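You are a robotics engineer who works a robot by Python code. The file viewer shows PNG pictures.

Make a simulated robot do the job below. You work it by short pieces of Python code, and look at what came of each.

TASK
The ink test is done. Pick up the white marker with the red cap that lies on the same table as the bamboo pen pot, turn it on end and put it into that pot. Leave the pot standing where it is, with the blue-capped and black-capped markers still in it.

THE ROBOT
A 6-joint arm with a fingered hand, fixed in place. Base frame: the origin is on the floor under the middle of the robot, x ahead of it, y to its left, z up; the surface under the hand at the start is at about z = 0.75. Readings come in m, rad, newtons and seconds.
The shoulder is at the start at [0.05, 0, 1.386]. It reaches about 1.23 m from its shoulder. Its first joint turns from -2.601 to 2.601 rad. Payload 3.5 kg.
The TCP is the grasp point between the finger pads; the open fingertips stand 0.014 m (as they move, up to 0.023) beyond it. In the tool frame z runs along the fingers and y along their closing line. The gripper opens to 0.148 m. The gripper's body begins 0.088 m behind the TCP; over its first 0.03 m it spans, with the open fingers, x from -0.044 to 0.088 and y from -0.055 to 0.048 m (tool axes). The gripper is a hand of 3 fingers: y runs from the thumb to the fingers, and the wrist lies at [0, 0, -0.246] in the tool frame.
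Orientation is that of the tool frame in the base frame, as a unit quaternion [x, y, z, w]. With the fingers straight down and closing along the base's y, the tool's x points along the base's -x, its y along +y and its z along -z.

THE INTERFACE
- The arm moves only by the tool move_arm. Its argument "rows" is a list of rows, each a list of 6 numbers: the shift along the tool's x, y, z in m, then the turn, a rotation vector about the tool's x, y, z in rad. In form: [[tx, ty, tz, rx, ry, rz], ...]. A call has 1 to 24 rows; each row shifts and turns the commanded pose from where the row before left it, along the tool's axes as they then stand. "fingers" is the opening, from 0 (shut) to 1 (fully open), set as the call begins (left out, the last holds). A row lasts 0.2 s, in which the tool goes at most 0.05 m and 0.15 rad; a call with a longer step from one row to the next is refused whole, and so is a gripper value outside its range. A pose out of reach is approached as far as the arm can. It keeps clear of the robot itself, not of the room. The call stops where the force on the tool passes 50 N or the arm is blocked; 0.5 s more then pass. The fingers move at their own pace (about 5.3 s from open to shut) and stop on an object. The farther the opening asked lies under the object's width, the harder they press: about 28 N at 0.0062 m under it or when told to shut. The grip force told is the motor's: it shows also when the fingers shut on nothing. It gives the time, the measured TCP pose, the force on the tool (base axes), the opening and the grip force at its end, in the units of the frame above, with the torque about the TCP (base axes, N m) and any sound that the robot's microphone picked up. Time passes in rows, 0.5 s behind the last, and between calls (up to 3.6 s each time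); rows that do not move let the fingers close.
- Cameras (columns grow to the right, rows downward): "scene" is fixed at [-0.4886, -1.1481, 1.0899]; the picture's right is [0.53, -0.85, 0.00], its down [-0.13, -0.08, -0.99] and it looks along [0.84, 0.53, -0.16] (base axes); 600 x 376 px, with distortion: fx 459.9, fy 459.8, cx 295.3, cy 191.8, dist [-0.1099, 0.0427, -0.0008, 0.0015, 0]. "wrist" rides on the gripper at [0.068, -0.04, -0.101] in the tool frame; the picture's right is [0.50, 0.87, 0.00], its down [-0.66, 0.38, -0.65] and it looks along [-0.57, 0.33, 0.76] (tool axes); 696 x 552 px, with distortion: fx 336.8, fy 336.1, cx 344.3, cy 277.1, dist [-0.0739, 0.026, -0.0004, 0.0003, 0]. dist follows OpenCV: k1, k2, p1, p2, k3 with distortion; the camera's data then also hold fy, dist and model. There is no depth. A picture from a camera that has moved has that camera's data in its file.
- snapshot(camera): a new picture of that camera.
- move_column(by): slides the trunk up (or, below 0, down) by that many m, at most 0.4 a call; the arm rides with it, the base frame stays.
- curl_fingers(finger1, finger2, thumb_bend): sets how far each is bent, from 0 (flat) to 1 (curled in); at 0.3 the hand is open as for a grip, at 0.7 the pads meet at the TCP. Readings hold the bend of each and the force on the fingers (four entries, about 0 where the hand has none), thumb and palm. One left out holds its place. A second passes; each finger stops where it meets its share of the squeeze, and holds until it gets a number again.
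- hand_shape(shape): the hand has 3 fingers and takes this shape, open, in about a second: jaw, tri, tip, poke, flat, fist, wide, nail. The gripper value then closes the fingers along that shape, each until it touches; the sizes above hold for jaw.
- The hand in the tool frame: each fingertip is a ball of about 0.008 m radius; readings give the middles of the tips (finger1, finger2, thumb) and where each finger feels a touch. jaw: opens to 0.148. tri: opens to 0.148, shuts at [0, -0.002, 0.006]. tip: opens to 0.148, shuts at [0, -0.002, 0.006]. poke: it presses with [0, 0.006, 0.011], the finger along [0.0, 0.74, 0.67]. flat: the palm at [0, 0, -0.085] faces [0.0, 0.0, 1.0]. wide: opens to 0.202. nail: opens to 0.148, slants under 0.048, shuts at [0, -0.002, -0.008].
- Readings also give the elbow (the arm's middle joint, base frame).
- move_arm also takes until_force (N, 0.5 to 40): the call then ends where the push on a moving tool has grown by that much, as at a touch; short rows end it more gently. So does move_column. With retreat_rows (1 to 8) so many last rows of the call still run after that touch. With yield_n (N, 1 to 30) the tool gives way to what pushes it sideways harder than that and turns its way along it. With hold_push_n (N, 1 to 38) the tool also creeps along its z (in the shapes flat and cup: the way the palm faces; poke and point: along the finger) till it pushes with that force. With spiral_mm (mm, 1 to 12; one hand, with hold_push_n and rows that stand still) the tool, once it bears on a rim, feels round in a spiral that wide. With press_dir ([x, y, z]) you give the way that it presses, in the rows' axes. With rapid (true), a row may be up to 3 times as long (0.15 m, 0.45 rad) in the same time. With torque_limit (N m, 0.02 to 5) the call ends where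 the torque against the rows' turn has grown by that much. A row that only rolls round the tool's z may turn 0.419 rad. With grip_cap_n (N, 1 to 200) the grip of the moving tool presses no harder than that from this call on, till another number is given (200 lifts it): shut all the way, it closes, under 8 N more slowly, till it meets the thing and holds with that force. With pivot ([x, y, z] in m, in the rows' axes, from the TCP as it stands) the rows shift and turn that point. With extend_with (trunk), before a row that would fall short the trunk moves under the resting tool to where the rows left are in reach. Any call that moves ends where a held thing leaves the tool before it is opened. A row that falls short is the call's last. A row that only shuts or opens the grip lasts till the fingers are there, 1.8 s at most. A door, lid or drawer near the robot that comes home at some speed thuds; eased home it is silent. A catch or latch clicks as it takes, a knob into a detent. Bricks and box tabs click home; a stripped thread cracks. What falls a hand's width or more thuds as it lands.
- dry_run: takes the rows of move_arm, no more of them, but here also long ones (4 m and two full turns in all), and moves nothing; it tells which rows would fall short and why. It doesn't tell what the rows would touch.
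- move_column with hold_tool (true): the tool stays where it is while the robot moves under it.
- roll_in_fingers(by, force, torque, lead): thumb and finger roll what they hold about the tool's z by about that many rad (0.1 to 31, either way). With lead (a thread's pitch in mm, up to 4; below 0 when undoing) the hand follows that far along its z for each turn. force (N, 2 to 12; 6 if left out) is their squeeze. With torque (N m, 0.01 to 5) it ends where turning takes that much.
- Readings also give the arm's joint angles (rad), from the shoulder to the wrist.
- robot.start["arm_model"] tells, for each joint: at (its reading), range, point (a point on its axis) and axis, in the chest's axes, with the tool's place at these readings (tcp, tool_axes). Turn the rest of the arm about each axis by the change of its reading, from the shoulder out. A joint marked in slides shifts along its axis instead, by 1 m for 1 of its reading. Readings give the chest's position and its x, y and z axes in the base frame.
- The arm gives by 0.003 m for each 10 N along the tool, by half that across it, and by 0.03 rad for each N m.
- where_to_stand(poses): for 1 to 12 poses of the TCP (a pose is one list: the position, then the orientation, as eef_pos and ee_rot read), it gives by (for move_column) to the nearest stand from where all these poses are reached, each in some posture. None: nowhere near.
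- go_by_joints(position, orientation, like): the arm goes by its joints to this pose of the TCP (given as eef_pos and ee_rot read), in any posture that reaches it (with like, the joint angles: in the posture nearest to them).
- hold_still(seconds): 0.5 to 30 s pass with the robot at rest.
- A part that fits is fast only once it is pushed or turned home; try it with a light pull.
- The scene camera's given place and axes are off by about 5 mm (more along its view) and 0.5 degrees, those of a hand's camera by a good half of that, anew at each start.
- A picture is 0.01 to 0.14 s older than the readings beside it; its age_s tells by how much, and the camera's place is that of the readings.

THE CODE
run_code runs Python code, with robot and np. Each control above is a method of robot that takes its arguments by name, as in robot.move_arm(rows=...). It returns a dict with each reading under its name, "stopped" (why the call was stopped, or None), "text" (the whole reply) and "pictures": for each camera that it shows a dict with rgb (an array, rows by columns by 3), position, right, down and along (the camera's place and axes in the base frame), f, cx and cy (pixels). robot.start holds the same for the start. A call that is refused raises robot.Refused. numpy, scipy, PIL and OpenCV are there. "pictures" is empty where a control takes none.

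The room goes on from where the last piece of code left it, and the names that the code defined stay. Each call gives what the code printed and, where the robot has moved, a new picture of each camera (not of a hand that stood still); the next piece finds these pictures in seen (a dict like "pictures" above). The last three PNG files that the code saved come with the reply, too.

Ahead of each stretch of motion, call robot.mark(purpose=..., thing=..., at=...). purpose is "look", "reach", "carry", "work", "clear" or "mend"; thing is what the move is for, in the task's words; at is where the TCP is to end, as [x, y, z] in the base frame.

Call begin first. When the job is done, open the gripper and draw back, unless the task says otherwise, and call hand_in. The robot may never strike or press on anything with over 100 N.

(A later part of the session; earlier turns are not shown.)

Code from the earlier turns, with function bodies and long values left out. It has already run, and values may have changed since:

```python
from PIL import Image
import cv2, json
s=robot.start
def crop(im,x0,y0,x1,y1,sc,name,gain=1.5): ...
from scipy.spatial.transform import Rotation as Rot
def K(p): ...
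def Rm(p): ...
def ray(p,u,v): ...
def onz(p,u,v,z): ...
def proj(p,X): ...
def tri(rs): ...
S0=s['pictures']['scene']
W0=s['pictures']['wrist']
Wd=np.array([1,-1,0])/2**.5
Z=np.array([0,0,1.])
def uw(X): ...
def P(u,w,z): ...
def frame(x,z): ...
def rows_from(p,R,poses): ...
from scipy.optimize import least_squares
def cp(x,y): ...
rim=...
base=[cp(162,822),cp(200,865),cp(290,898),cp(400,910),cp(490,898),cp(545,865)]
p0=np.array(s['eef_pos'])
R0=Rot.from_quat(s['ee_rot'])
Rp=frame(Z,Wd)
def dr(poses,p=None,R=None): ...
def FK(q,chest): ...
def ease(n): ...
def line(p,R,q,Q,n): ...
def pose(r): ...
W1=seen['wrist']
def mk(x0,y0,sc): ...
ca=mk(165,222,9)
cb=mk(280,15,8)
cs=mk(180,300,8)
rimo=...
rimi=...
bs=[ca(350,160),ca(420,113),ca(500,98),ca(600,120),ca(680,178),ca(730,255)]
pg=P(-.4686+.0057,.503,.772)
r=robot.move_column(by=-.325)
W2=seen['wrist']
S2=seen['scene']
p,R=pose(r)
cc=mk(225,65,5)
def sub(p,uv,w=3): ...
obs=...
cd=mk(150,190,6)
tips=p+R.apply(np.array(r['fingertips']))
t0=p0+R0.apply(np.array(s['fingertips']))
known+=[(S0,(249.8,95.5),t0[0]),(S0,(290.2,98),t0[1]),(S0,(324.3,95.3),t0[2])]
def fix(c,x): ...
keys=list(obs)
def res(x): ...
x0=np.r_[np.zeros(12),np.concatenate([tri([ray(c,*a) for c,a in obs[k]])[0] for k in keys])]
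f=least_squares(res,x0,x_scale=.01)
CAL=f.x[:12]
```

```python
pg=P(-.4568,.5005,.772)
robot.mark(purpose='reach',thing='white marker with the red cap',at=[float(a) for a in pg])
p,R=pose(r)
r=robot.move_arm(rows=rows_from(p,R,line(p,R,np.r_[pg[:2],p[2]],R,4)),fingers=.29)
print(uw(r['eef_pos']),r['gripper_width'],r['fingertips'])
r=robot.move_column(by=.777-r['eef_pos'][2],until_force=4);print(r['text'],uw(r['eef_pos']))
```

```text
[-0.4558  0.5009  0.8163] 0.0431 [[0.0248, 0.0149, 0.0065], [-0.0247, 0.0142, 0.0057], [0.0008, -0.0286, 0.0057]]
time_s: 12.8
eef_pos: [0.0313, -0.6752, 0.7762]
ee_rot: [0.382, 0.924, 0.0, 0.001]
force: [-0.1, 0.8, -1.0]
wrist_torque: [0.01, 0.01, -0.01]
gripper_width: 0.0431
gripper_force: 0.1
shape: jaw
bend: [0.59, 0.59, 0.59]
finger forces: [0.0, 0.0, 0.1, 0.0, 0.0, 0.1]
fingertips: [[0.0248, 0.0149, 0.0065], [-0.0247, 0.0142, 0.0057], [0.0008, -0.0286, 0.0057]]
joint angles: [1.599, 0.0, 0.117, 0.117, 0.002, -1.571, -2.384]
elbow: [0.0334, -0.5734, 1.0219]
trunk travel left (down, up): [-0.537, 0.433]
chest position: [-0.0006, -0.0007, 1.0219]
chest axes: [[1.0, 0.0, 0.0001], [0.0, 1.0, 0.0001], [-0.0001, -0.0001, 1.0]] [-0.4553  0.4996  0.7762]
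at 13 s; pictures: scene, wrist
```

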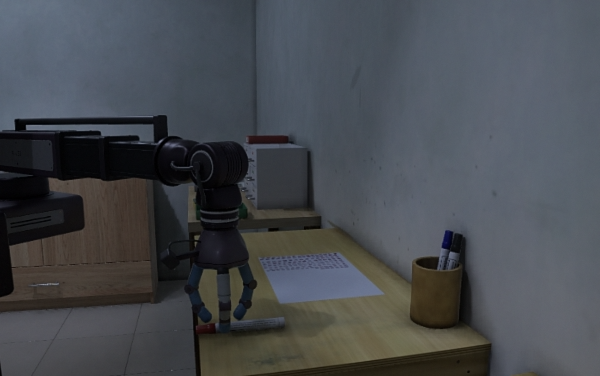

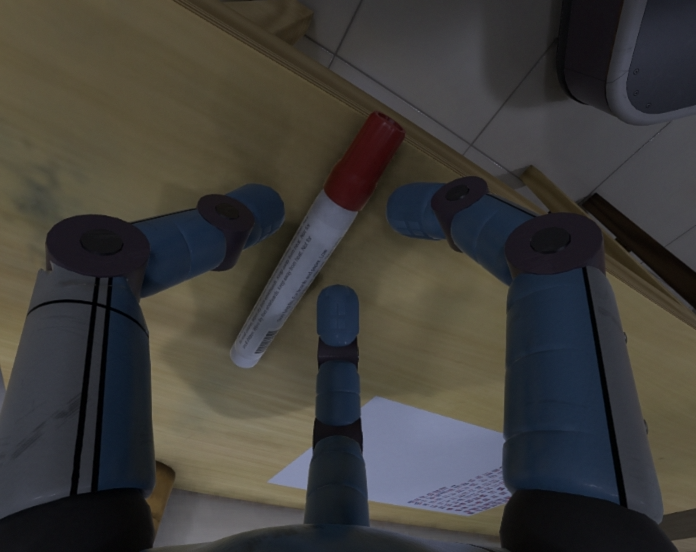

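```python
W3=seen['wrist'];p,R=pose(r)
mA,mB=P(-.4628,.4564,.758),P(-.4623,.6015,.758)
print(proj(fix(W3,CAL),np.array([mA,mB])))
ys=[R.inv().apply(onz(fix(W3,CAL),*a,.758)-p) for a in [(389,120),(342,200),(243.5,357)]];print(ys)
if abs(ys[1][1]+.007)<.003:
    r=robot.move_column(by=.7648-p[2],until_force=3);print(r['text'],uw(r['eef_pos']))
```

```text
[[385.6656 118.9246]
 [241.3757 353.2629]]
[array([ 0.0435, -0.0063,  0.0181]), array([ 0.0104, -0.0051,  0.0182]), array([-0.1048, -0.0049,  0.0184])]
time_s: 14.5
eef_pos: [0.0315, -0.675, 0.7647]
ee_rot: [0.382, 0.924, 0.0, 0.001]
force: [-0.5, -0.2, 1.8]
wrist_torque: [0.01, -0.02, 0.0]
gripper_width: 0.043
gripper_force: 0.0
shape: jaw
bend: [0.59, 0.59, 0.59]
finger forces: [0.9, 0.3, 0.0, 0.0, 0.9, 0.0]
fingertips: [[0.0248, 0.0149, 0.0065], [-0.0247, 0.0142, 0.0057], [0.0008, -0.0286, 0.0057]]
touch: [[0.0252, 0.014, 0.0152], -, [0.0012, -0.0311, 0.015]]
joint angles: [1.599, 0.0, 0.119, 0.119, 0.0, -1.569, -2.384]
elbow: [0.0352, -0.5758, 1.0127]
trunk travel left (down, up): [-0.526, 0.444]
chest position: [0.0003, 0.0006, 1.0094]
chest axes: [[1.0, 0.0, 0.0001], [0.0, 1.0, -0.0001], [-0.0001, 0.0001, 1.0]]
stopped: the force on the tool changed by as much as was asked; the commanded pose is now the measured one [-0.455   0.4996  0.7647]
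at 15 s; pictures: scene, wrist
```

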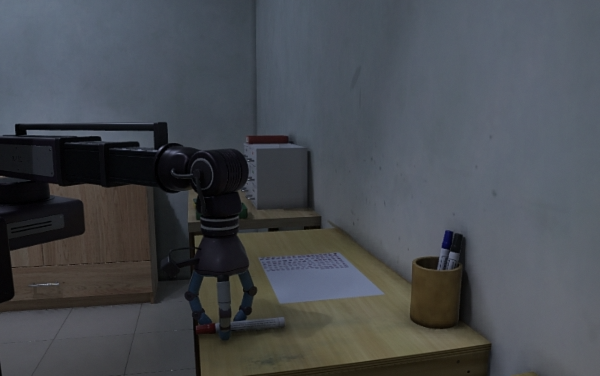

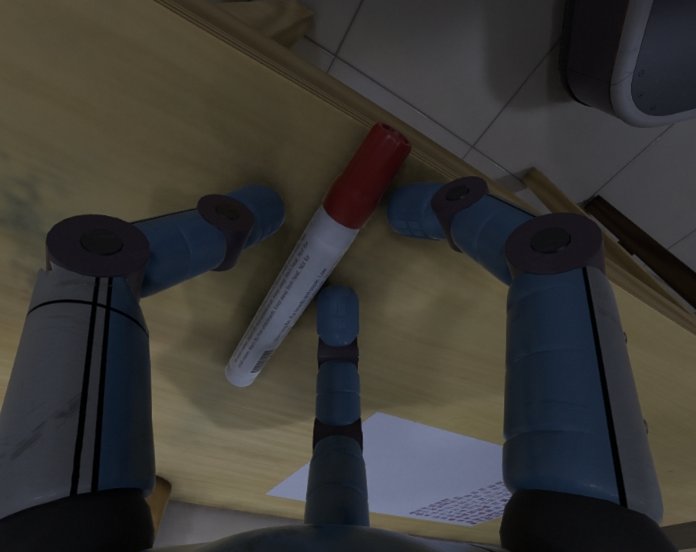

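```python
r=robot.move_arm(rows=[[0]*6]*2,fingers=0,grip_cap_n=10);print(r['text'],uw(r['eef_pos']))
```

```text
time_s: 17.6
eef_pos: [0.0314, -0.6745, 0.7647]
ee_rot: [0.383, 0.924, -0.001, 0.0]
force: [-0.4, 1.6, 4.2]
mean force: [-1.09, 0.62, 6.99]
wrist_torque: [-0.03, 0.05, 0.0]
gripper_width: 0.019
gripper_force: 10.1
shape: jaw
bend: [0.7, 0.7, 0.63]
finger forces: [9.0, 4.4, 0.0, 0.0, 16.0, 0.1]
fingertips: [[0.0051, 0.007, 0.0046], [-0.0085, 0.0075, 0.0032], [0.0002, -0.0198, 0.0064]]
touch: [[0.005, 0.0021, 0.0049], [-0.0071, 0.0013, 0.004], [0.0002, -0.017, 0.0077]]
joint angles: [1.599, 0.0, 0.117, 0.117, 0.0, -1.569, -2.384]
elbow: [0.0371, -0.5767, 1.0135]
joints allow a turn about the tool's z of: [5.236, -0.524]
trunk travel left (down, up): [-0.526, 0.444]
chest position: [0.0003, 0.0008, 1.0094]
chest axes: [[1.0, 0.0001, 0.0001], [-0.0001, 1.0, -0.0002], [-0.0001, 0.0002, 1.0]] [-0.4547  0.4991  0.7647]
at 18 s; pictures: scene, wrist
```

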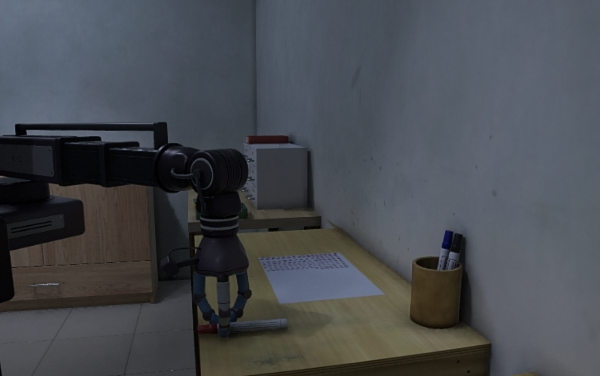

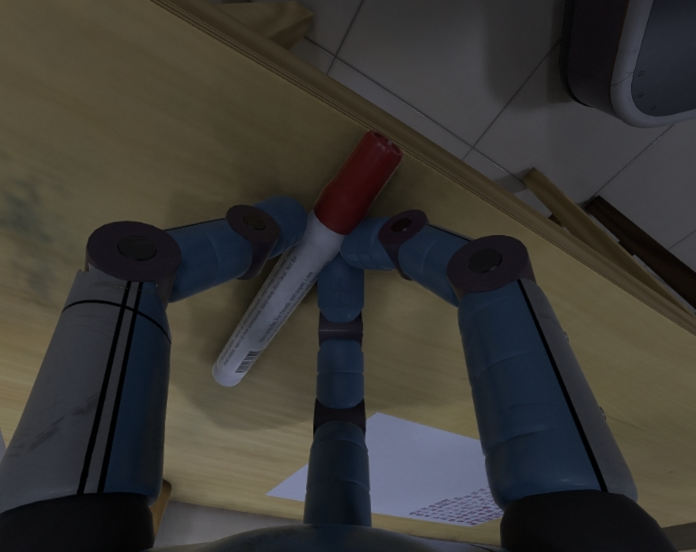

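```python
W4=seen['wrist']
def res(x):
    c=fix(W1,CAL);d=fix(S0,CAL)
    return [np.linalg.norm(onz(c,*a,x[3])[:2]-x[:2])-x[2] for a in rimo]+[np.linalg.norm(onz(c,*a,x[3])[:2]-x[:2])-x[4] for a in rimi]+[np.linalg.norm(onz(c,*a,.7505)[:2]-x[:2])-x[2] for a in bs]+[.3*(np.linalg.norm(onz(d,*a,x[3])[:2]-x[:2])-x[2]) for a in rim]+[.3*(np.linalg.norm(onz(d,*a,.7505)[:2]-x[:2])-x[2]) for a in base]
f=least_squares(res,[.268,-.958,.04,.85,.035]);POT=uw([f.x[0],f.x[1],f.x[3]]);print(f.x,POT)
robot.mark(purpose='carry',thing='white marker with the red cap',at=[float(a) for a in P(POT[0]-.007,POT[1]-.027,.895)])
r=robot.move_column(by=.06);print(r['text'],uw(r['eef_pos']))
def q7(x): return [x[0],0,x[1],x[1],x[2],x[3],x[4]]
def IK(pt,Rt,x0,ch):
    def e(x):
        a,B=FK(q7(x),ch);return np.r_[(a-pt)[:2],.3*(Rt.inv()*B).as_rotvec()]
    f=least_squares(e,x0);return f.x,np.abs(f.fun).max()
for x0 in ([1.5,.17,1.57,-.7,-1.5],[1.5,.17,-1.57,-.7,1.5],[1.5,.17,1.57,.7,-1.5],[1.5,.17,-1.57,.7,1.5]):
    print(IK(P(POT[0]-.007,POT[1]-.027,1),Rp,x0,r['chest position']))
```

```text
[ 0.2563 -0.9583  0.0412  0.8504  0.0348] [-0.4964  0.8588  0.8504]
time_s: 18.8
eef_pos: [0.0326, -0.6758, 0.8253]
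ee_rot: [0.382, 0.924, 0.0, 0.001]
force: [0.3, 1.4, -1.0]
wrist_torque: [0.0, 0.03, 0.03]
gripper_width: 0.018
gripper_force: 10.2
shape: jaw
bend: [0.7, 0.7, 0.63]
finger forces: [7.3, 4.8, 0.1, 0.0, 9.3, 0.1]
fingertips: [[0.0051, 0.007, 0.0046], [-0.0074, 0.0052, 0.0031], [0.0002, -0.0208, 0.0064]]
touch: [[0.0049, 0.0025, 0.005], [-0.0057, 0.0032, 0.0035], [-0.0007, -0.0151, 0.0062]]
joint angles: [1.599, 0.0, 0.119, 0.119, 0.002, -1.571, -2.384]
elbow: [0.0322, -0.5775, 1.0706]
trunk travel left (down, up): [-0.586, 0.384]
chest position: [-0.0002, -0.0007, 1.0704]
chest axes: [[1.0, 0.0, 0.0001], [0.0, 1.0, 0.0001], [-0.0001, -0.0001, 1.0]] [-0.4548  0.5009  0.8253]
(array([ 1.5593,  0.1649,  1.5708, -0.7741,  0.    ]), np.float64(1.3044496399716722e-09))
(array([ 1.5595,  0.165 , -1.5709,  0.7742,  3.1416]), np.float64(7.168119431355537e-11))
(array([ 1.5593,  0.1649,  1.5708, -0.7741,  0.    ]), np.float64(9.85128645325517e-14))
(array([ 1.5595,  0.165 , -1.5709,  0.7742,  3.1416]), np.float64(2.3246038927116074e-09))
at 19 s; pictures: scene, wrist
```

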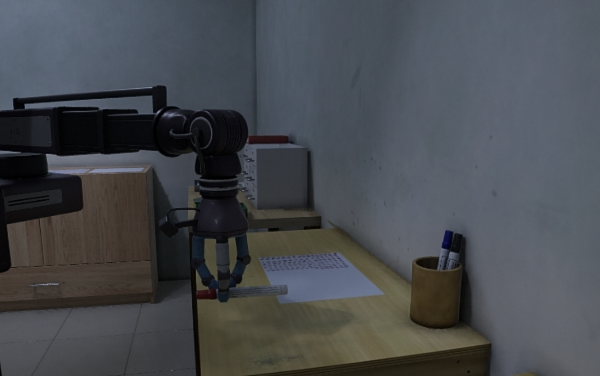

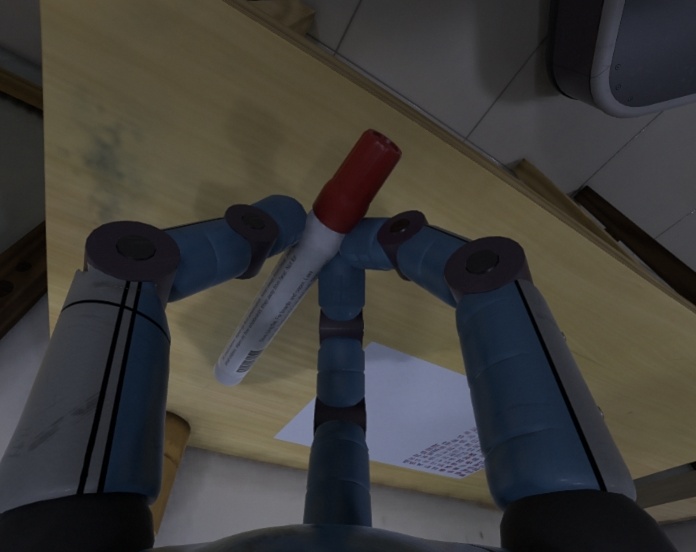

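```python
W5=seen['wrist'];S5=seen['scene']
crop(W5['rgb'],200,115,420,400,4,'a.png',2.2)
crop(S5['rgb'],180,265,310,315,8,'b.png',1.8)
```

```text
at 19 s; pictures: a.png, b.png
```

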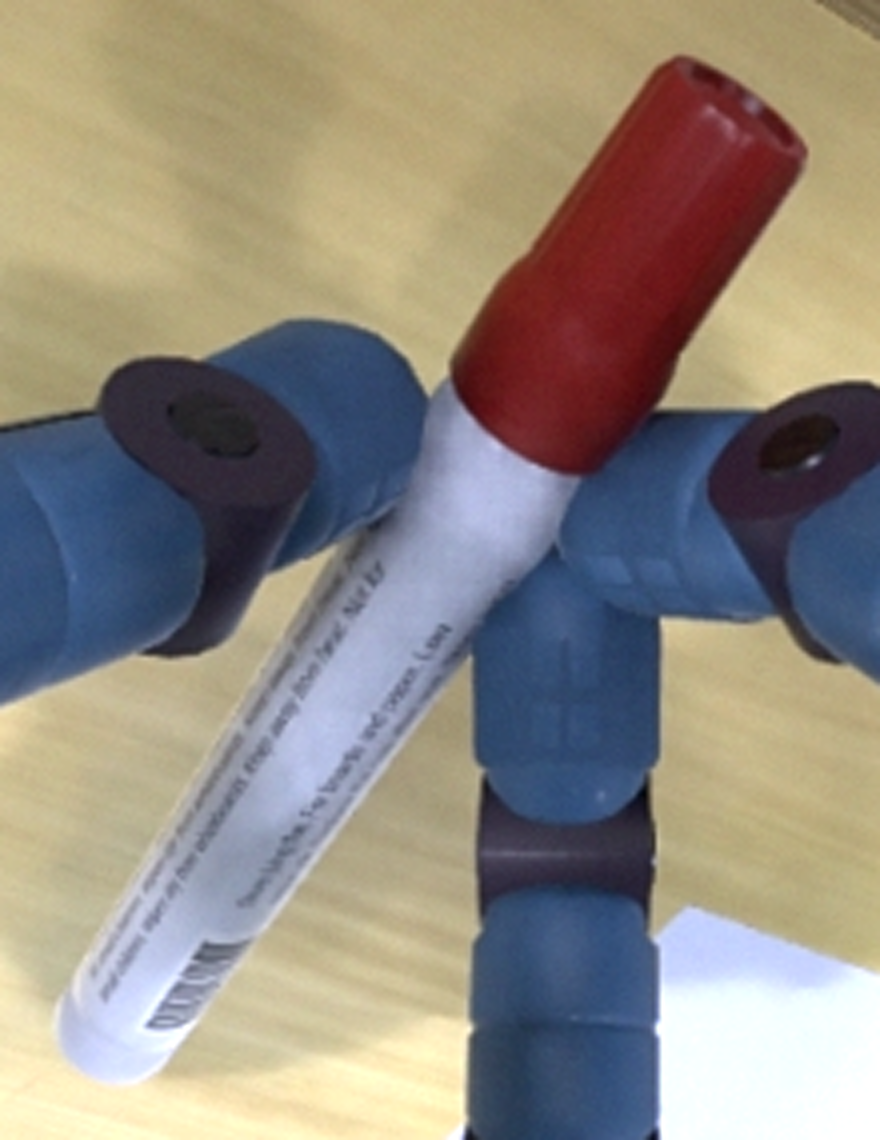

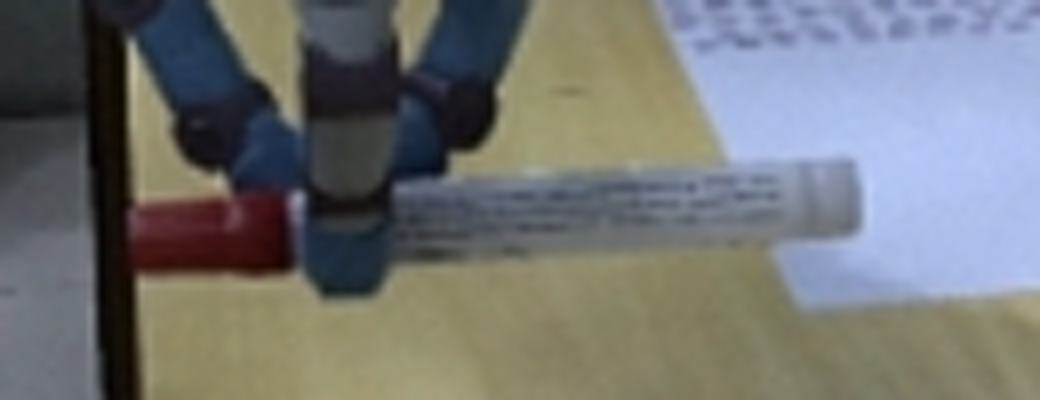

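```python
c1=mk(200,115,4);c2=mk(180,265,8);p,R=pose(r)
E=[]
for a,b in [(c1(742,102),c2(133,238)),(c1(108,1040),c2(857,196))]:
    X,e=tri([ray(fix(W5,CAL),*a),ray(fix(S5,CAL),*b)]);E.append(R.inv().apply(X-p));print(E[-1],e)
capT,tailT=E;print(np.linalg.norm(capT-tailT))
ax=(capT-tailT)/np.linalg.norm(capT-tailT)
Rt=frame(Z,Wd)*Rot.align_vectors([[1,0,0]],[ax])[0]
ch=r['chest position']
pt=P(POT[0],POT[1]-.018,1)-Rt.apply(tailT)
xg,err=IK(pt,Rt,[1.5,.17,1.57,-.7,0],ch);print(xg,err)
j=r['joint angles'];xs,err=IK(p,R,[j[0],j[2],j[4],j[5],j[6]],ch);print(xs,err,FK(q7(xs),ch)[0]-p)
def trap(n,a=.22):
    t=(np.arange(n)+.5)/n;v=np.minimum(1,np.minimum(t,1-t)/a);return np.cumsum(v)/v.sum()
path=[FK(q7(xs+(xg-xs)*t),ch) for t in trap(24,.17)]
rows=rows_from(*FK(q7(xs),ch),path)
for (a,B),w in zip(path,rows): print(uw(a),uw(a+B.apply(tailT)),round(np.linalg.norm(w[:3]),3),round(np.linalg.norm(w[3:]),3))
print(robot.dry_run(rows=rows)['text'])
```

```text
[ 0.041  -0.0077  0.0081] [0.00024226420711327332, 0.0002422642071132762]
[-0.1046 -0.0132  0.0067] [0.0020507958344699157, 0.00205079583446976]
0.14570259539749134
[ 1.5603  0.1662  1.5842 -0.7753 -0.0468] 7.30748794808278e-13
[ 1.597   0.1176  0.0019 -1.5702 -2.3839] 2.0749180151824476e-11 [ 0.      0.     -0.0005]
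[-0.4544  0.504   0.8249] [-0.4689  0.6085  0.8194] 0.003 0.018
[-0.453   0.5132  0.8251] [-0.4719  0.6172  0.8226] 0.009 0.054
[-0.4508  0.5286  0.8261] [-0.4771  0.6309  0.8284] 0.016 0.091
[-0.4477  0.55    0.8286] [-0.4845  0.6487  0.8367] 0.022 0.128
[-0.4443  0.5746  0.8334] [-0.4932  0.6673  0.8466] 0.025 0.152
[-0.4412  0.5987  0.84  ] [-0.5018  0.6837  0.8564] 0.025 0.154
[-0.4385  0.6222  0.8483] [-0.51    0.698   0.8656] 0.025 0.157
[-0.4364  0.6449  0.8583] [-0.5177  0.7105  0.8741] 0.025 0.159
[-0.435   0.6666  0.8698] [-0.5246  0.7214  0.8816] 0.025 0.161
[-0.4343  0.6873  0.8826] [-0.5304  0.731   0.888 ] 0.024 0.163
[-0.4346  0.7069  0.8966] [-0.535   0.7397  0.8934] 0.024 0.166
[-0.4358  0.7252  0.9116] [-0.5381  0.7479  0.898 ] 0.024 0.168
[-0.438   0.7423  0.9275] [-0.5396  0.7557  0.9019] 0.023 0.17
[-0.4413  0.7579  0.944 ] [-0.5395  0.7636  0.9054] 0.023 0.172
[-0.4457  0.7722  0.9609] [-0.5377  0.7718  0.909 ] 0.023 0.174
[-0.4512  0.785   0.978 ] [-0.5344  0.7804  0.913 ] 0.022 0.176
[-0.4578  0.7964  0.9951] [-0.5296  0.7895  0.9179] 0.022 0.178
[-0.4655  0.8064  1.012 ] [-0.5237  0.7992  0.9241] 0.021 0.179
[-0.4742  0.8151  1.0284] [-0.5169  0.8094  0.9319] 0.021 0.181
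[-0.4839  0.8224  1.0442] [-0.5098  0.8199  0.9418] 0.02 0.183
[-0.493   0.8276  1.0572] [-0.5037  0.8291  0.9521] 0.017 0.158
[-0.4999  0.8309  1.066 ] [-0.4995  0.8357  0.9605] 0.012 0.114
[-0.5042  0.8326  1.0711] [-0.4971  0.8395  0.9659] 0.007 0.068
[-0.5056  0.8331  1.0728] [-0.4964  0.8408  0.9678] 0.002 0.023
every row is in reach
fingertips at the last pose, as now bent (base frame): [[0.229, -0.954, 1.079], [0.229, -0.953, 1.066], [0.25, -0.936, 1.072]]
at 19 s; pictures: scene, wrist
```

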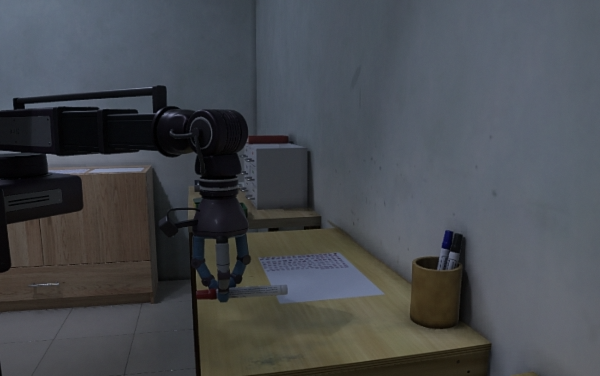

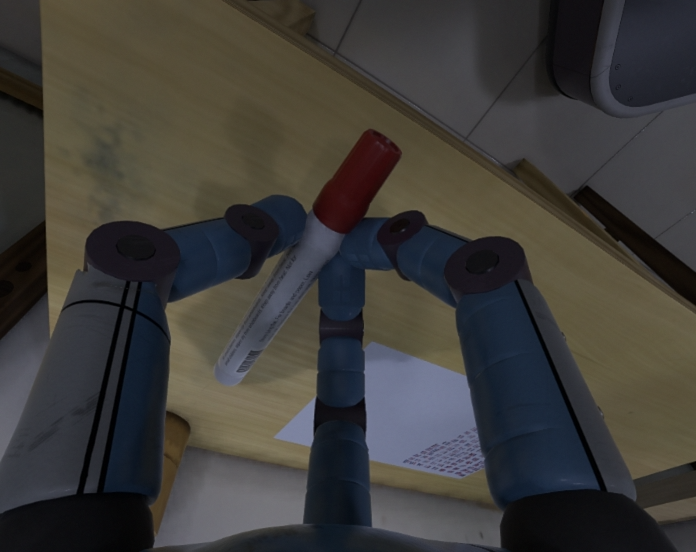

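```python
ts=np.linspace(0,1,201);Rs=[FK(q7(xs+(xg-xs)*t),ch)[1] for t in ts]
arc=np.r_[0,np.cumsum([(Rs[i].inv()*Rs[i+1]).magnitude() for i in range(200)])]
w=np.array([.45,.82]+[1]*20+[.8,.42]);tt=np.interp(np.cumsum(w)/w.sum()*arc[-1],arc,ts)
path=[FK(q7(xs+(xg-xs)*t),ch) for t in tt];rows=rows_from(*FK(q7(xs),ch),path)
print(max(np.linalg.norm(w[3:]) for w in rows))
d=robot.dry_run(rows=rows)['text'];print(d)
if d.startswith('every'):
    r=robot.move_arm(rows=rows);print(r['text'],uw(r['eef_pos']))
```

```text
0.14876862101079738
every row is in reach
fingertips at the last pose, as now bent (base frame): [[0.229, -0.954, 1.079], [0.229, -0.953, 1.066], [0.25, -0.936, 1.072]]
time_s: 24.0
eef_pos: [0.2294, -0.9466, 1.0719]
ee_rot: [0.655, -0.256, 0.652, 0.283]
force: [0.7, -0.9, -0.3]
wrist_torque: [-0.03, 0.0, -0.02]
gripper_width: 0.018
gripper_force: 10.1
shape: jaw
bend: [0.7, 0.7, 0.63]
finger forces: [7.5, 5.0, 0.0, 0.0, 9.4, 0.0]
fingertips: [[0.0051, 0.007, 0.0046], [-0.0074, 0.0052, 0.0031], [0.0002, -0.0208, 0.0064]]
touch: [[0.005, 0.0027, 0.0048], [-0.0051, 0.0026, 0.0045], [0.0, -0.0157, 0.0065]]
joint angles: [1.562, 0.0, 0.166, 0.166, 1.587, -0.78, -0.049]
elbow: [0.0576, -0.6719, 1.0717]
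joints allow a turn about the tool's z of: [2.967, -2.967]
trunk travel left (down, up): [-0.586, 0.384]
chest position: [-0.0003, -0.0008, 1.0703]
chest axes: [[1.0, 0.0, 0.0001], [0.0, 1.0, 0.0001], [-0.0001, -0.0001, 1.0]] [-0.5071  0.8316  1.0719]
at 24 s; pictures: scene, wrist
```

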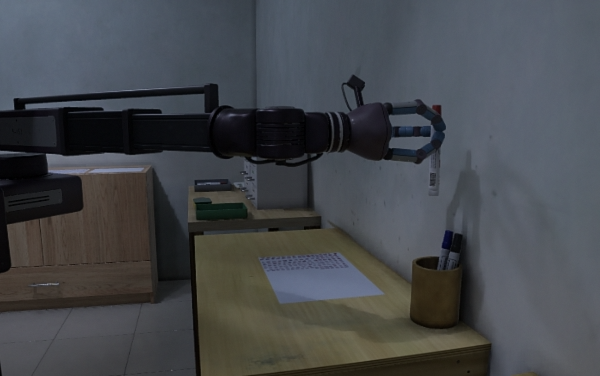

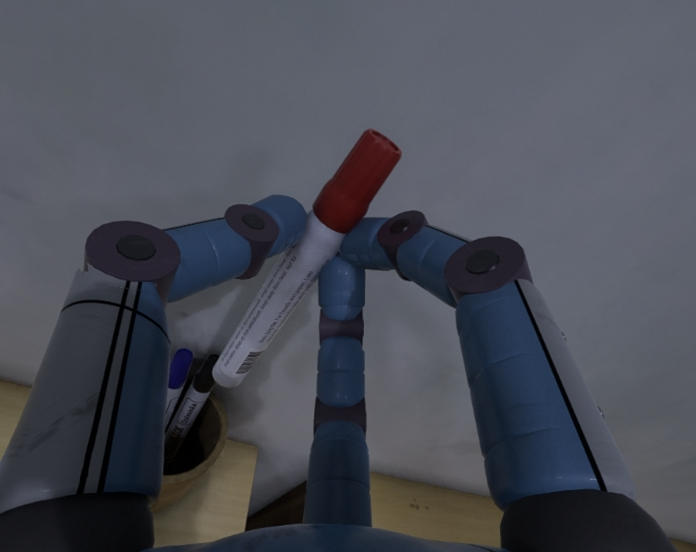

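```python
def overlay(c,box,sc,name,sets,gain=2):
    x0,y0,x1,y1=box
    im=cv2.resize(np.clip(c['rgb'][y0:y1,x0:x1]*float(gain),0,255).astype(np.uint8),None,fx=sc,fy=sc,interpolation=cv2.INTER_CUBIC)
    for X,col in sets:
        for a in proj(fix(c,CAL),np.array(X)):
            cv2.circle(im,(int((a[0]-x0+.5)*sc),int((a[1]-y0+.5)*sc)),2,col,-1)
    Image.fromarray(im).save(name)
def circ(c,rad,n=36): return [np.array(c)+rad*np.array([np.cos(t),np.sin(t),0]) for t in np.linspace(0,6.283,n)]
p,R=pose(r);T=p+R.apply(tailT);C=p+R.apply(capT);print(uw(T),uw(C))
sets=[(circ(P(*POT),.0348),(0,255,0)),(circ(T,.008,12),(255,0,0)),([C],(0,255,255)),(circ(np.r_[T[:2],.85],.008,12),(255,255,0))]
W6=seen['wrist'];S6=seen['scene']
overlay(W6,(130,330,290,520),6,'a.png',sets)
overlay(S6,(340,70,490,340),4,'b.png',sets,1.7)
```

```text
[-0.4978  0.8394  0.9669] [-0.4979  0.8392  1.1126]
at 24 s; pictures: a.png, b.png
```

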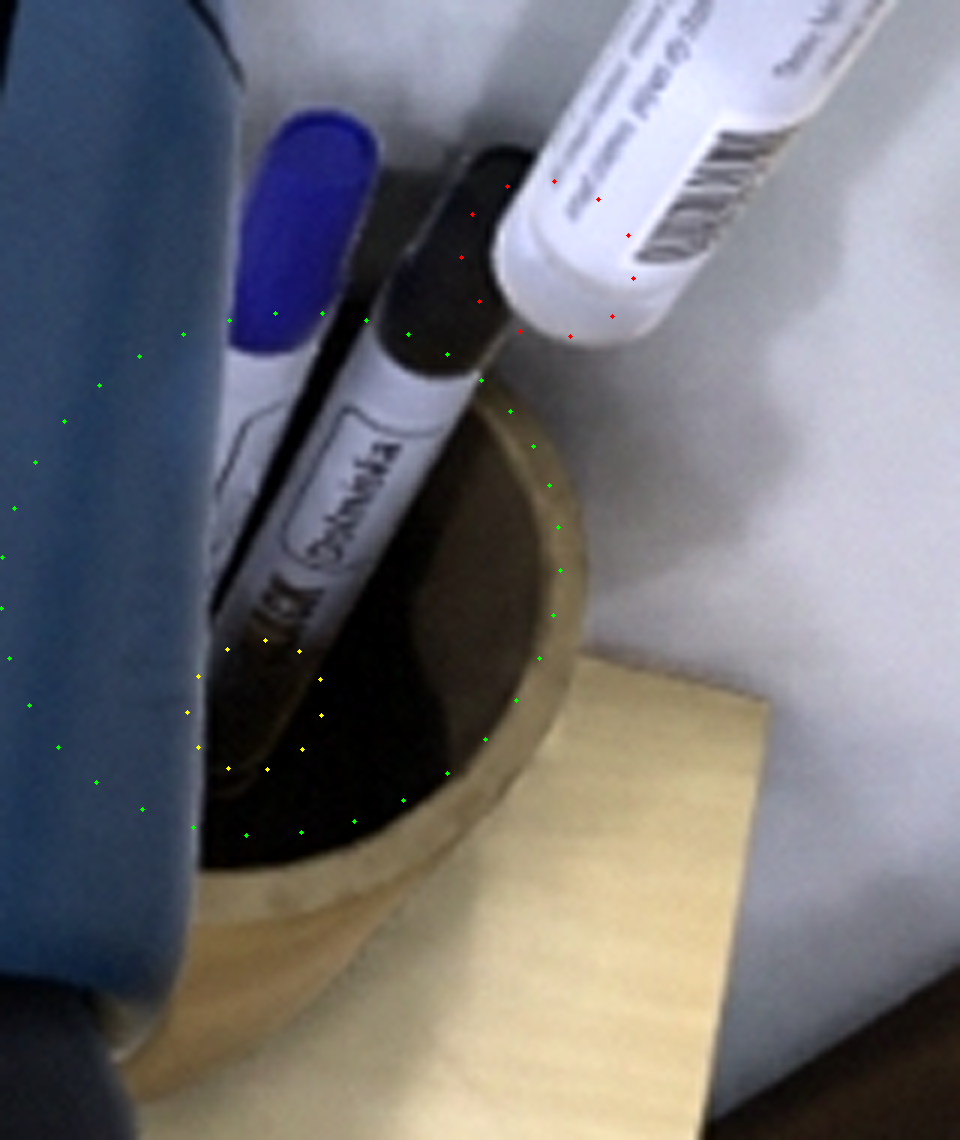

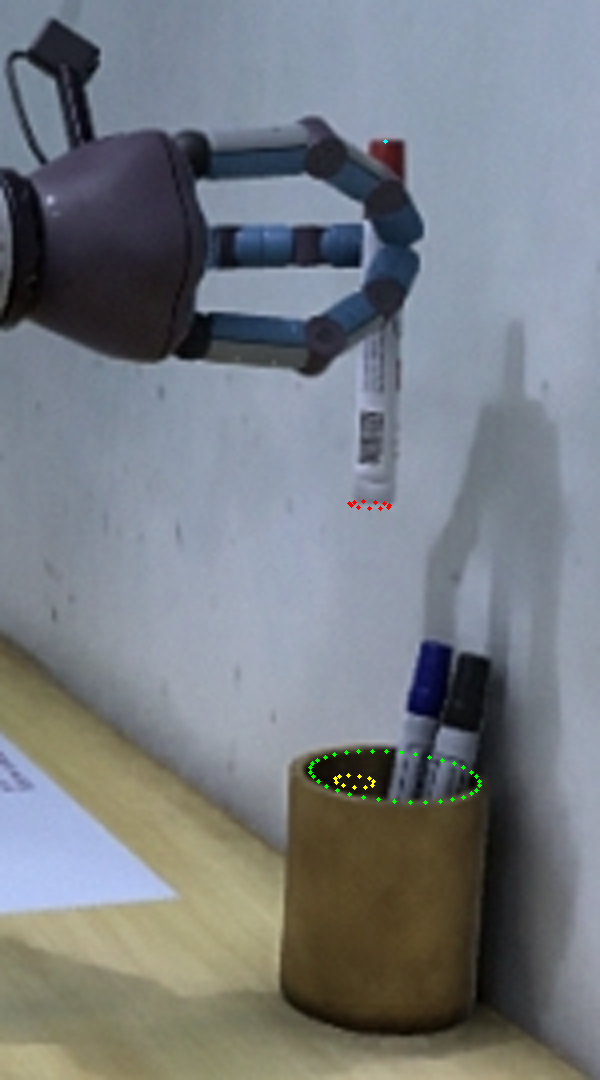

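```python
robot.mark(purpose='carry',thing='white marker with the red cap',at=[float(p[0]),float(p[1]),.902])
r=robot.move_column(by=-.108);print(r['stopped'],uw(r['eef_pos']))
if r['stopped'] is None:
    r=robot.move_column(by=.902-r['eef_pos'][2],until_force=3);print(r['text'],uw(r['eef_pos']))
S7=robot.snapshot(camera='scene')['pictures']['scene']
crop(S7['rgb'],330,190,490,340,6,'a.png',1.8)
```

```text
None [-0.5054  0.8317  0.9648]
time_s: 30.2
eef_pos: [0.2312, -0.9461, 0.9019]
ee_rot: [0.656, -0.256, 0.651, 0.283]
force: [-0.3, -0.5, 0.7]
wrist_torque: [0.02, -0.03, 0.01]
gripper_width: 0.018
gripper_force: 10.4
shape: jaw
bend: [0.7, 0.7, 0.63]
finger forces: [7.3, 5.1, 0.1, 0.1, 9.4, 0.1]
fingertips: [[0.0051, 0.007, 0.0046], [-0.0074, 0.0052, 0.0031], [0.0002, -0.0208, 0.0064]]
touch: [[0.0044, 0.0032, 0.0047], [-0.0049, 0.0026, 0.004], [0.0005, -0.0149, 0.006]]
joint angles: [1.562, 0.0, 0.168, 0.168, 1.581, -0.78, -0.047]
elbow: [0.058, -0.6728, 0.9021]
trunk travel left (down, up): [-0.415, 0.555]
chest position: [0.0005, 0.0001, 0.8999]
chest axes: [[1.0, 0.0, 0.0001], [0.0, 1.0, 0.0001], [-0.0001, -0.0001, 1.0]] [-0.5055  0.8325  0.9019]
at 30 s; pictures: scene, wrist, a.png
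```

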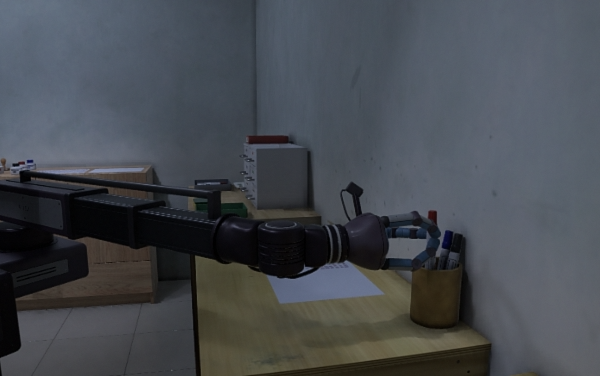

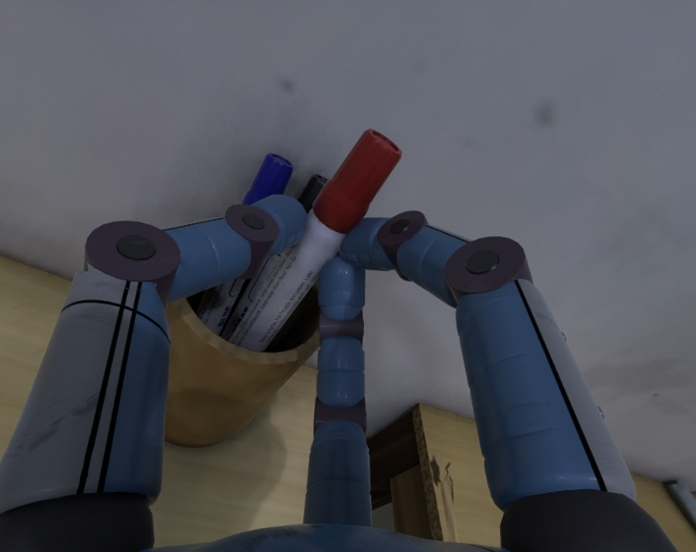

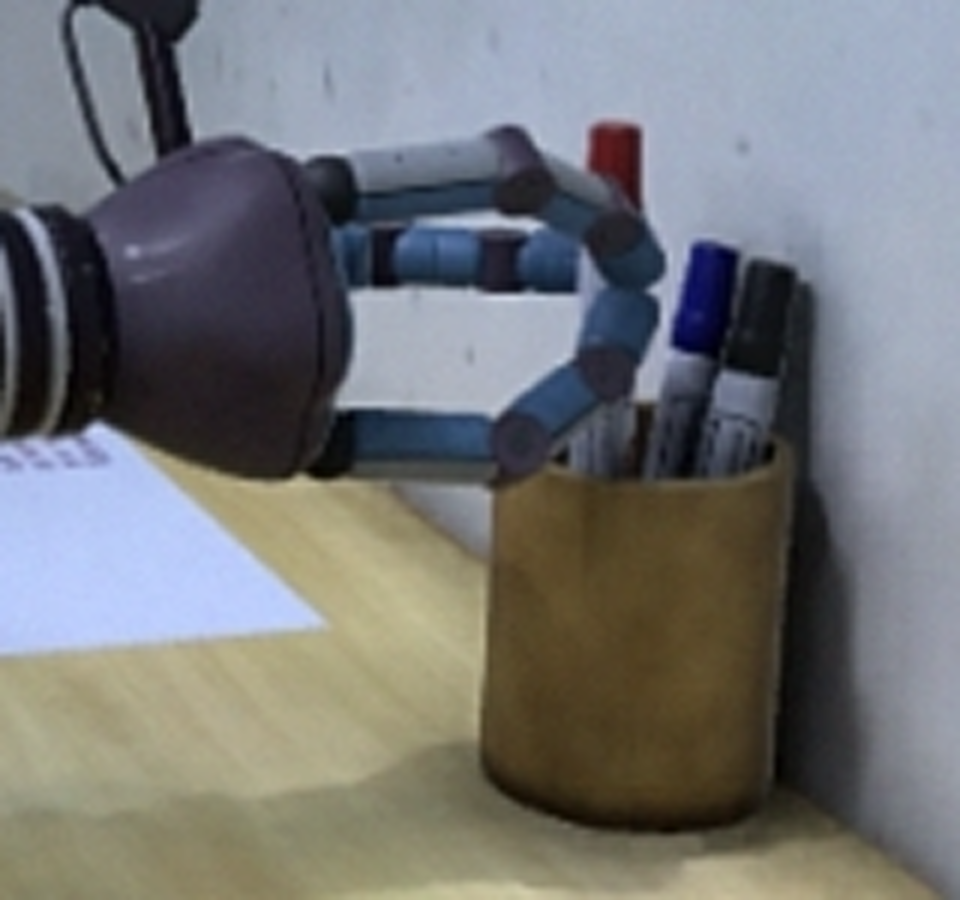

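```python
p,R=pose(r)
robot.mark(purpose='clear',thing='white marker with the red cap',at=[float(a) for a in p])
r=robot.move_arm(rows=[[0]*6]*2,fingers=.23);print(r['text'])
S8=robot.snapshot(camera='scene')['pictures']['scene']
crop(S8['rgb'],330,190,490,340,6,'a.png',1.8)
```

```text
time_s: 31.8
eef_pos: [0.2312, -0.946, 0.902]
ee_rot: [0.656, -0.256, 0.651, 0.283]
force: [0.3, -0.6, 0.1]
mean force: [0.21, 0.12, 0.03]
wrist_torque: [0.0, -0.02, 0.0]
gripper_width: 0.0348
gripper_force: 0.0
shape: jaw
bend: [0.61, 0.61, 0.6]
finger forces: [0.1, 0.0, 0.0, 0.0, 0.0, 0.0]
fingertips: [[0.021, 0.0139, 0.0059], [-0.0212, 0.0123, 0.0059], [0.0003, -0.0246, 0.0058]]
joint angles: [1.562, 0.0, 0.168, 0.168, 1.581, -0.78, -0.047]
elbow: [0.0553, -0.676, 0.9018]
joints allow a turn about the tool's z of: [2.967, -2.967]
trunk travel left (down, up): [-0.415, 0.555]
chest position: [0.0005, 0.0001, 0.9]
chest axes: [[1.0, 0.0, 0.0001], [0.0, 1.0, 0.0001], [-0.0001, -0.0001, 1.0]]
at 32 s; pictures: scene, wrist, a.png
```

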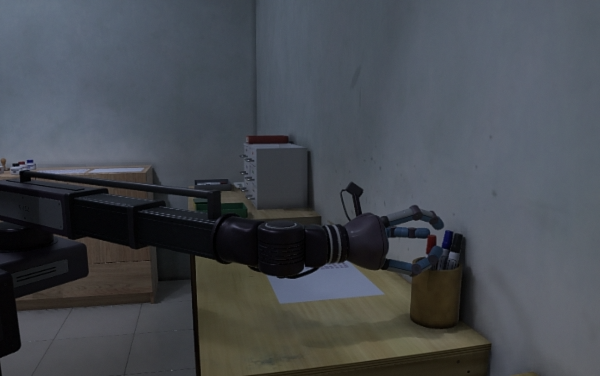

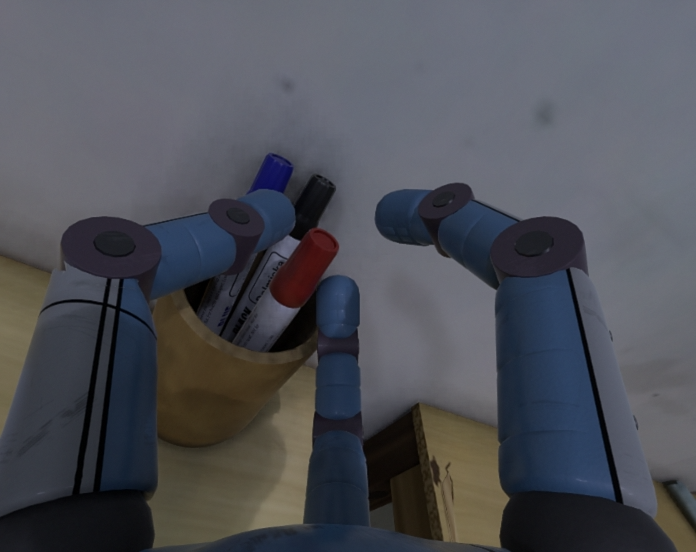

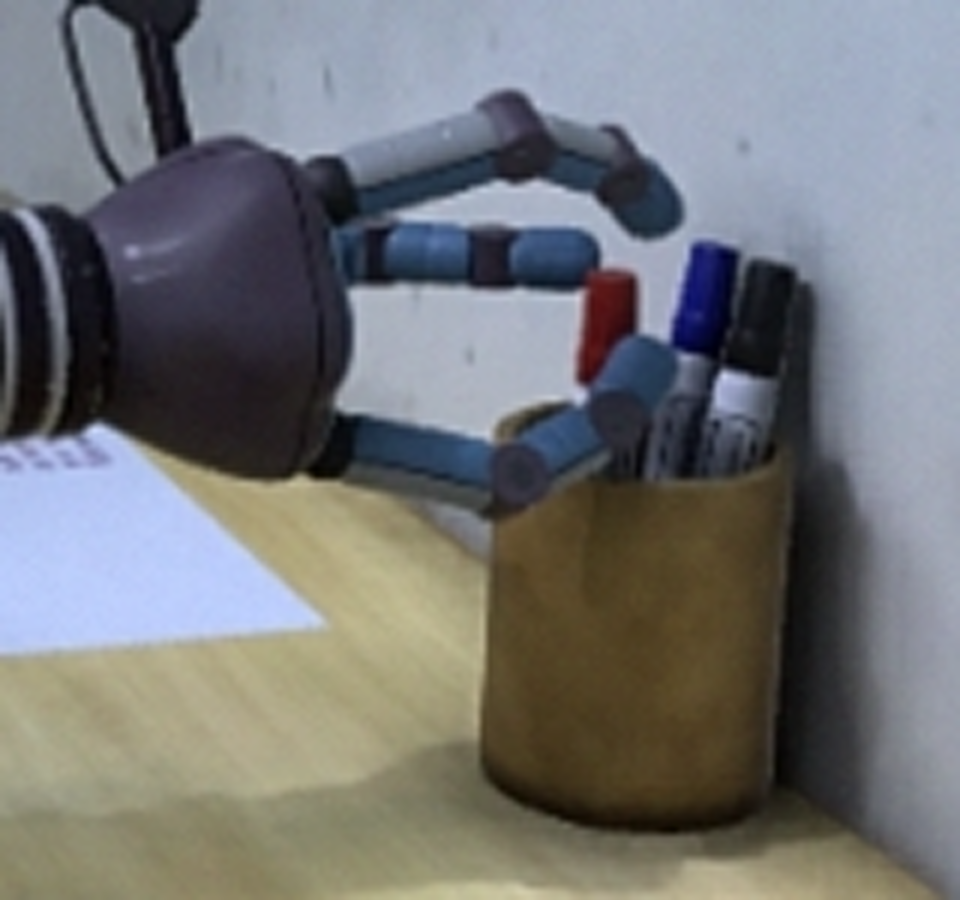

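```python
p,R=pose(r)
robot.mark(purpose='clear',thing='white marker with the red cap',at=[float(a) for a in p+.11*Z-.13*Wd])
r=robot.move_column(by=.11);print(r['stopped'])
if r['stopped'] is None:
    p,R=pose(r);rows=rows_from(p,R,line(p,R,p-.13*Wd,R,10))
    d=robot.dry_run(rows=rows)['text'];print(d)
    if d.startswith('every'):
        r=robot.move_arm(rows=rows,fingers=1);print(r['text'])
S9=robot.snapshot(camera='scene')['pictures']['scene']
crop(np.hstack([S0['rgb'][215:345,390:500],S9['rgb'][215:345,390:500]]),0,0,220,130,6,'a.png',1.8)
```

```text
None
every row is in reach
fingertips at the last pose, as now bent (base frame): [[0.135, -0.867, 1.033], [0.134, -0.867, 0.991], [0.161, -0.84, 1.011]]
time_s: 35.9
eef_pos: [0.1387, -0.8535, 1.0118]
ee_rot: [0.656, -0.255, 0.651, 0.283]
force: [-0.3, -0.3, 0.5]
wrist_torque: [0.0, -0.02, 0.03]
gripper_width: 0.1472
gripper_force: 0.0
shape: jaw
bend: [0.3, 0.3, 0.3]
finger forces: [0.0, 0.1, 0.0, 0.1, 0.1, 0.0]
fingertips: [[0.071, 0.0411, 0.0062], [-0.0699, 0.0413, 0.006], [0.0002, -0.0812, 0.0061]]
joint angles: [1.695, 0.0, 0.122, 0.122, 1.581, -0.913, -0.047]
elbow: [-0.0175, -0.5814, 1.0127]
joints allow a turn about the tool's z of: [2.967, -2.967]
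trunk travel left (down, up): [-0.525, 0.445]
chest position: [-0.0007, -0.0006, 1.0101]
chest axes: [[1.0, 0.0, 0.0001], [0.0, 1.0, 0.0001], [-0.0001, -0.0001, 1.0]]
at 36 s; pictures: scene, wrist, a.png
```

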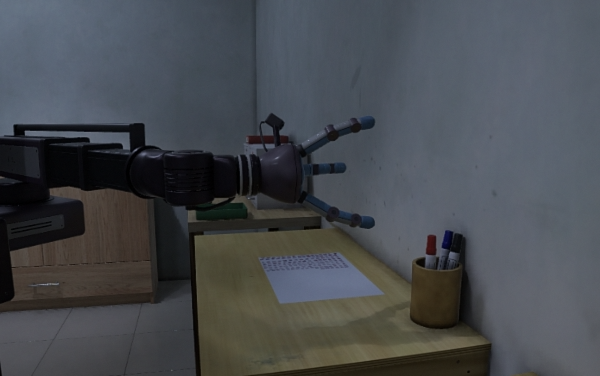

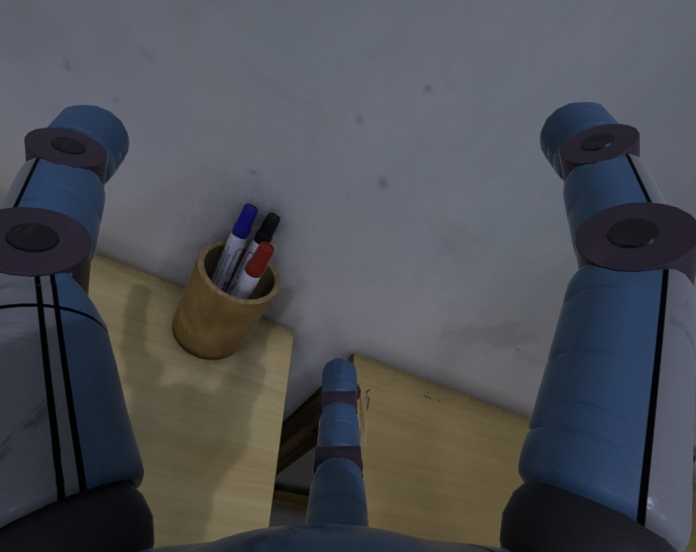

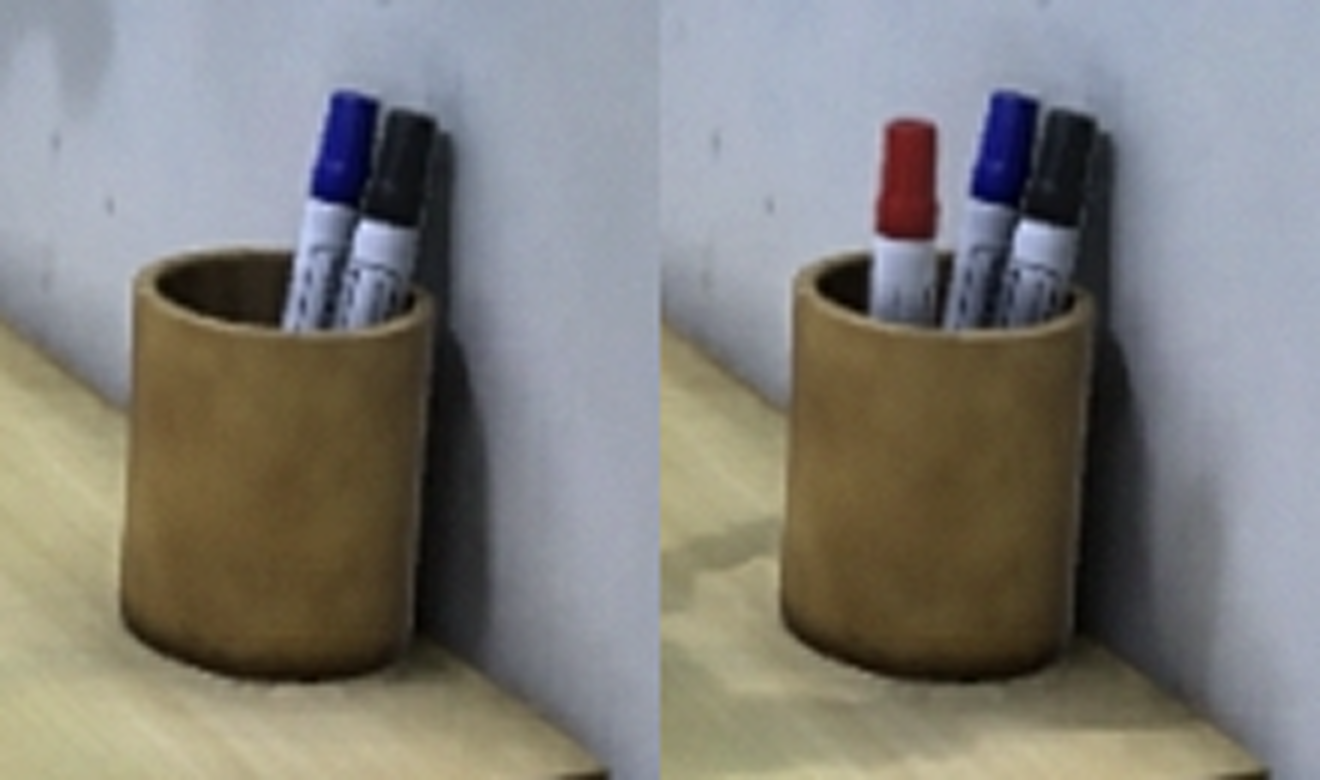

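Request:
hand_in()

```text
Handed in.
```

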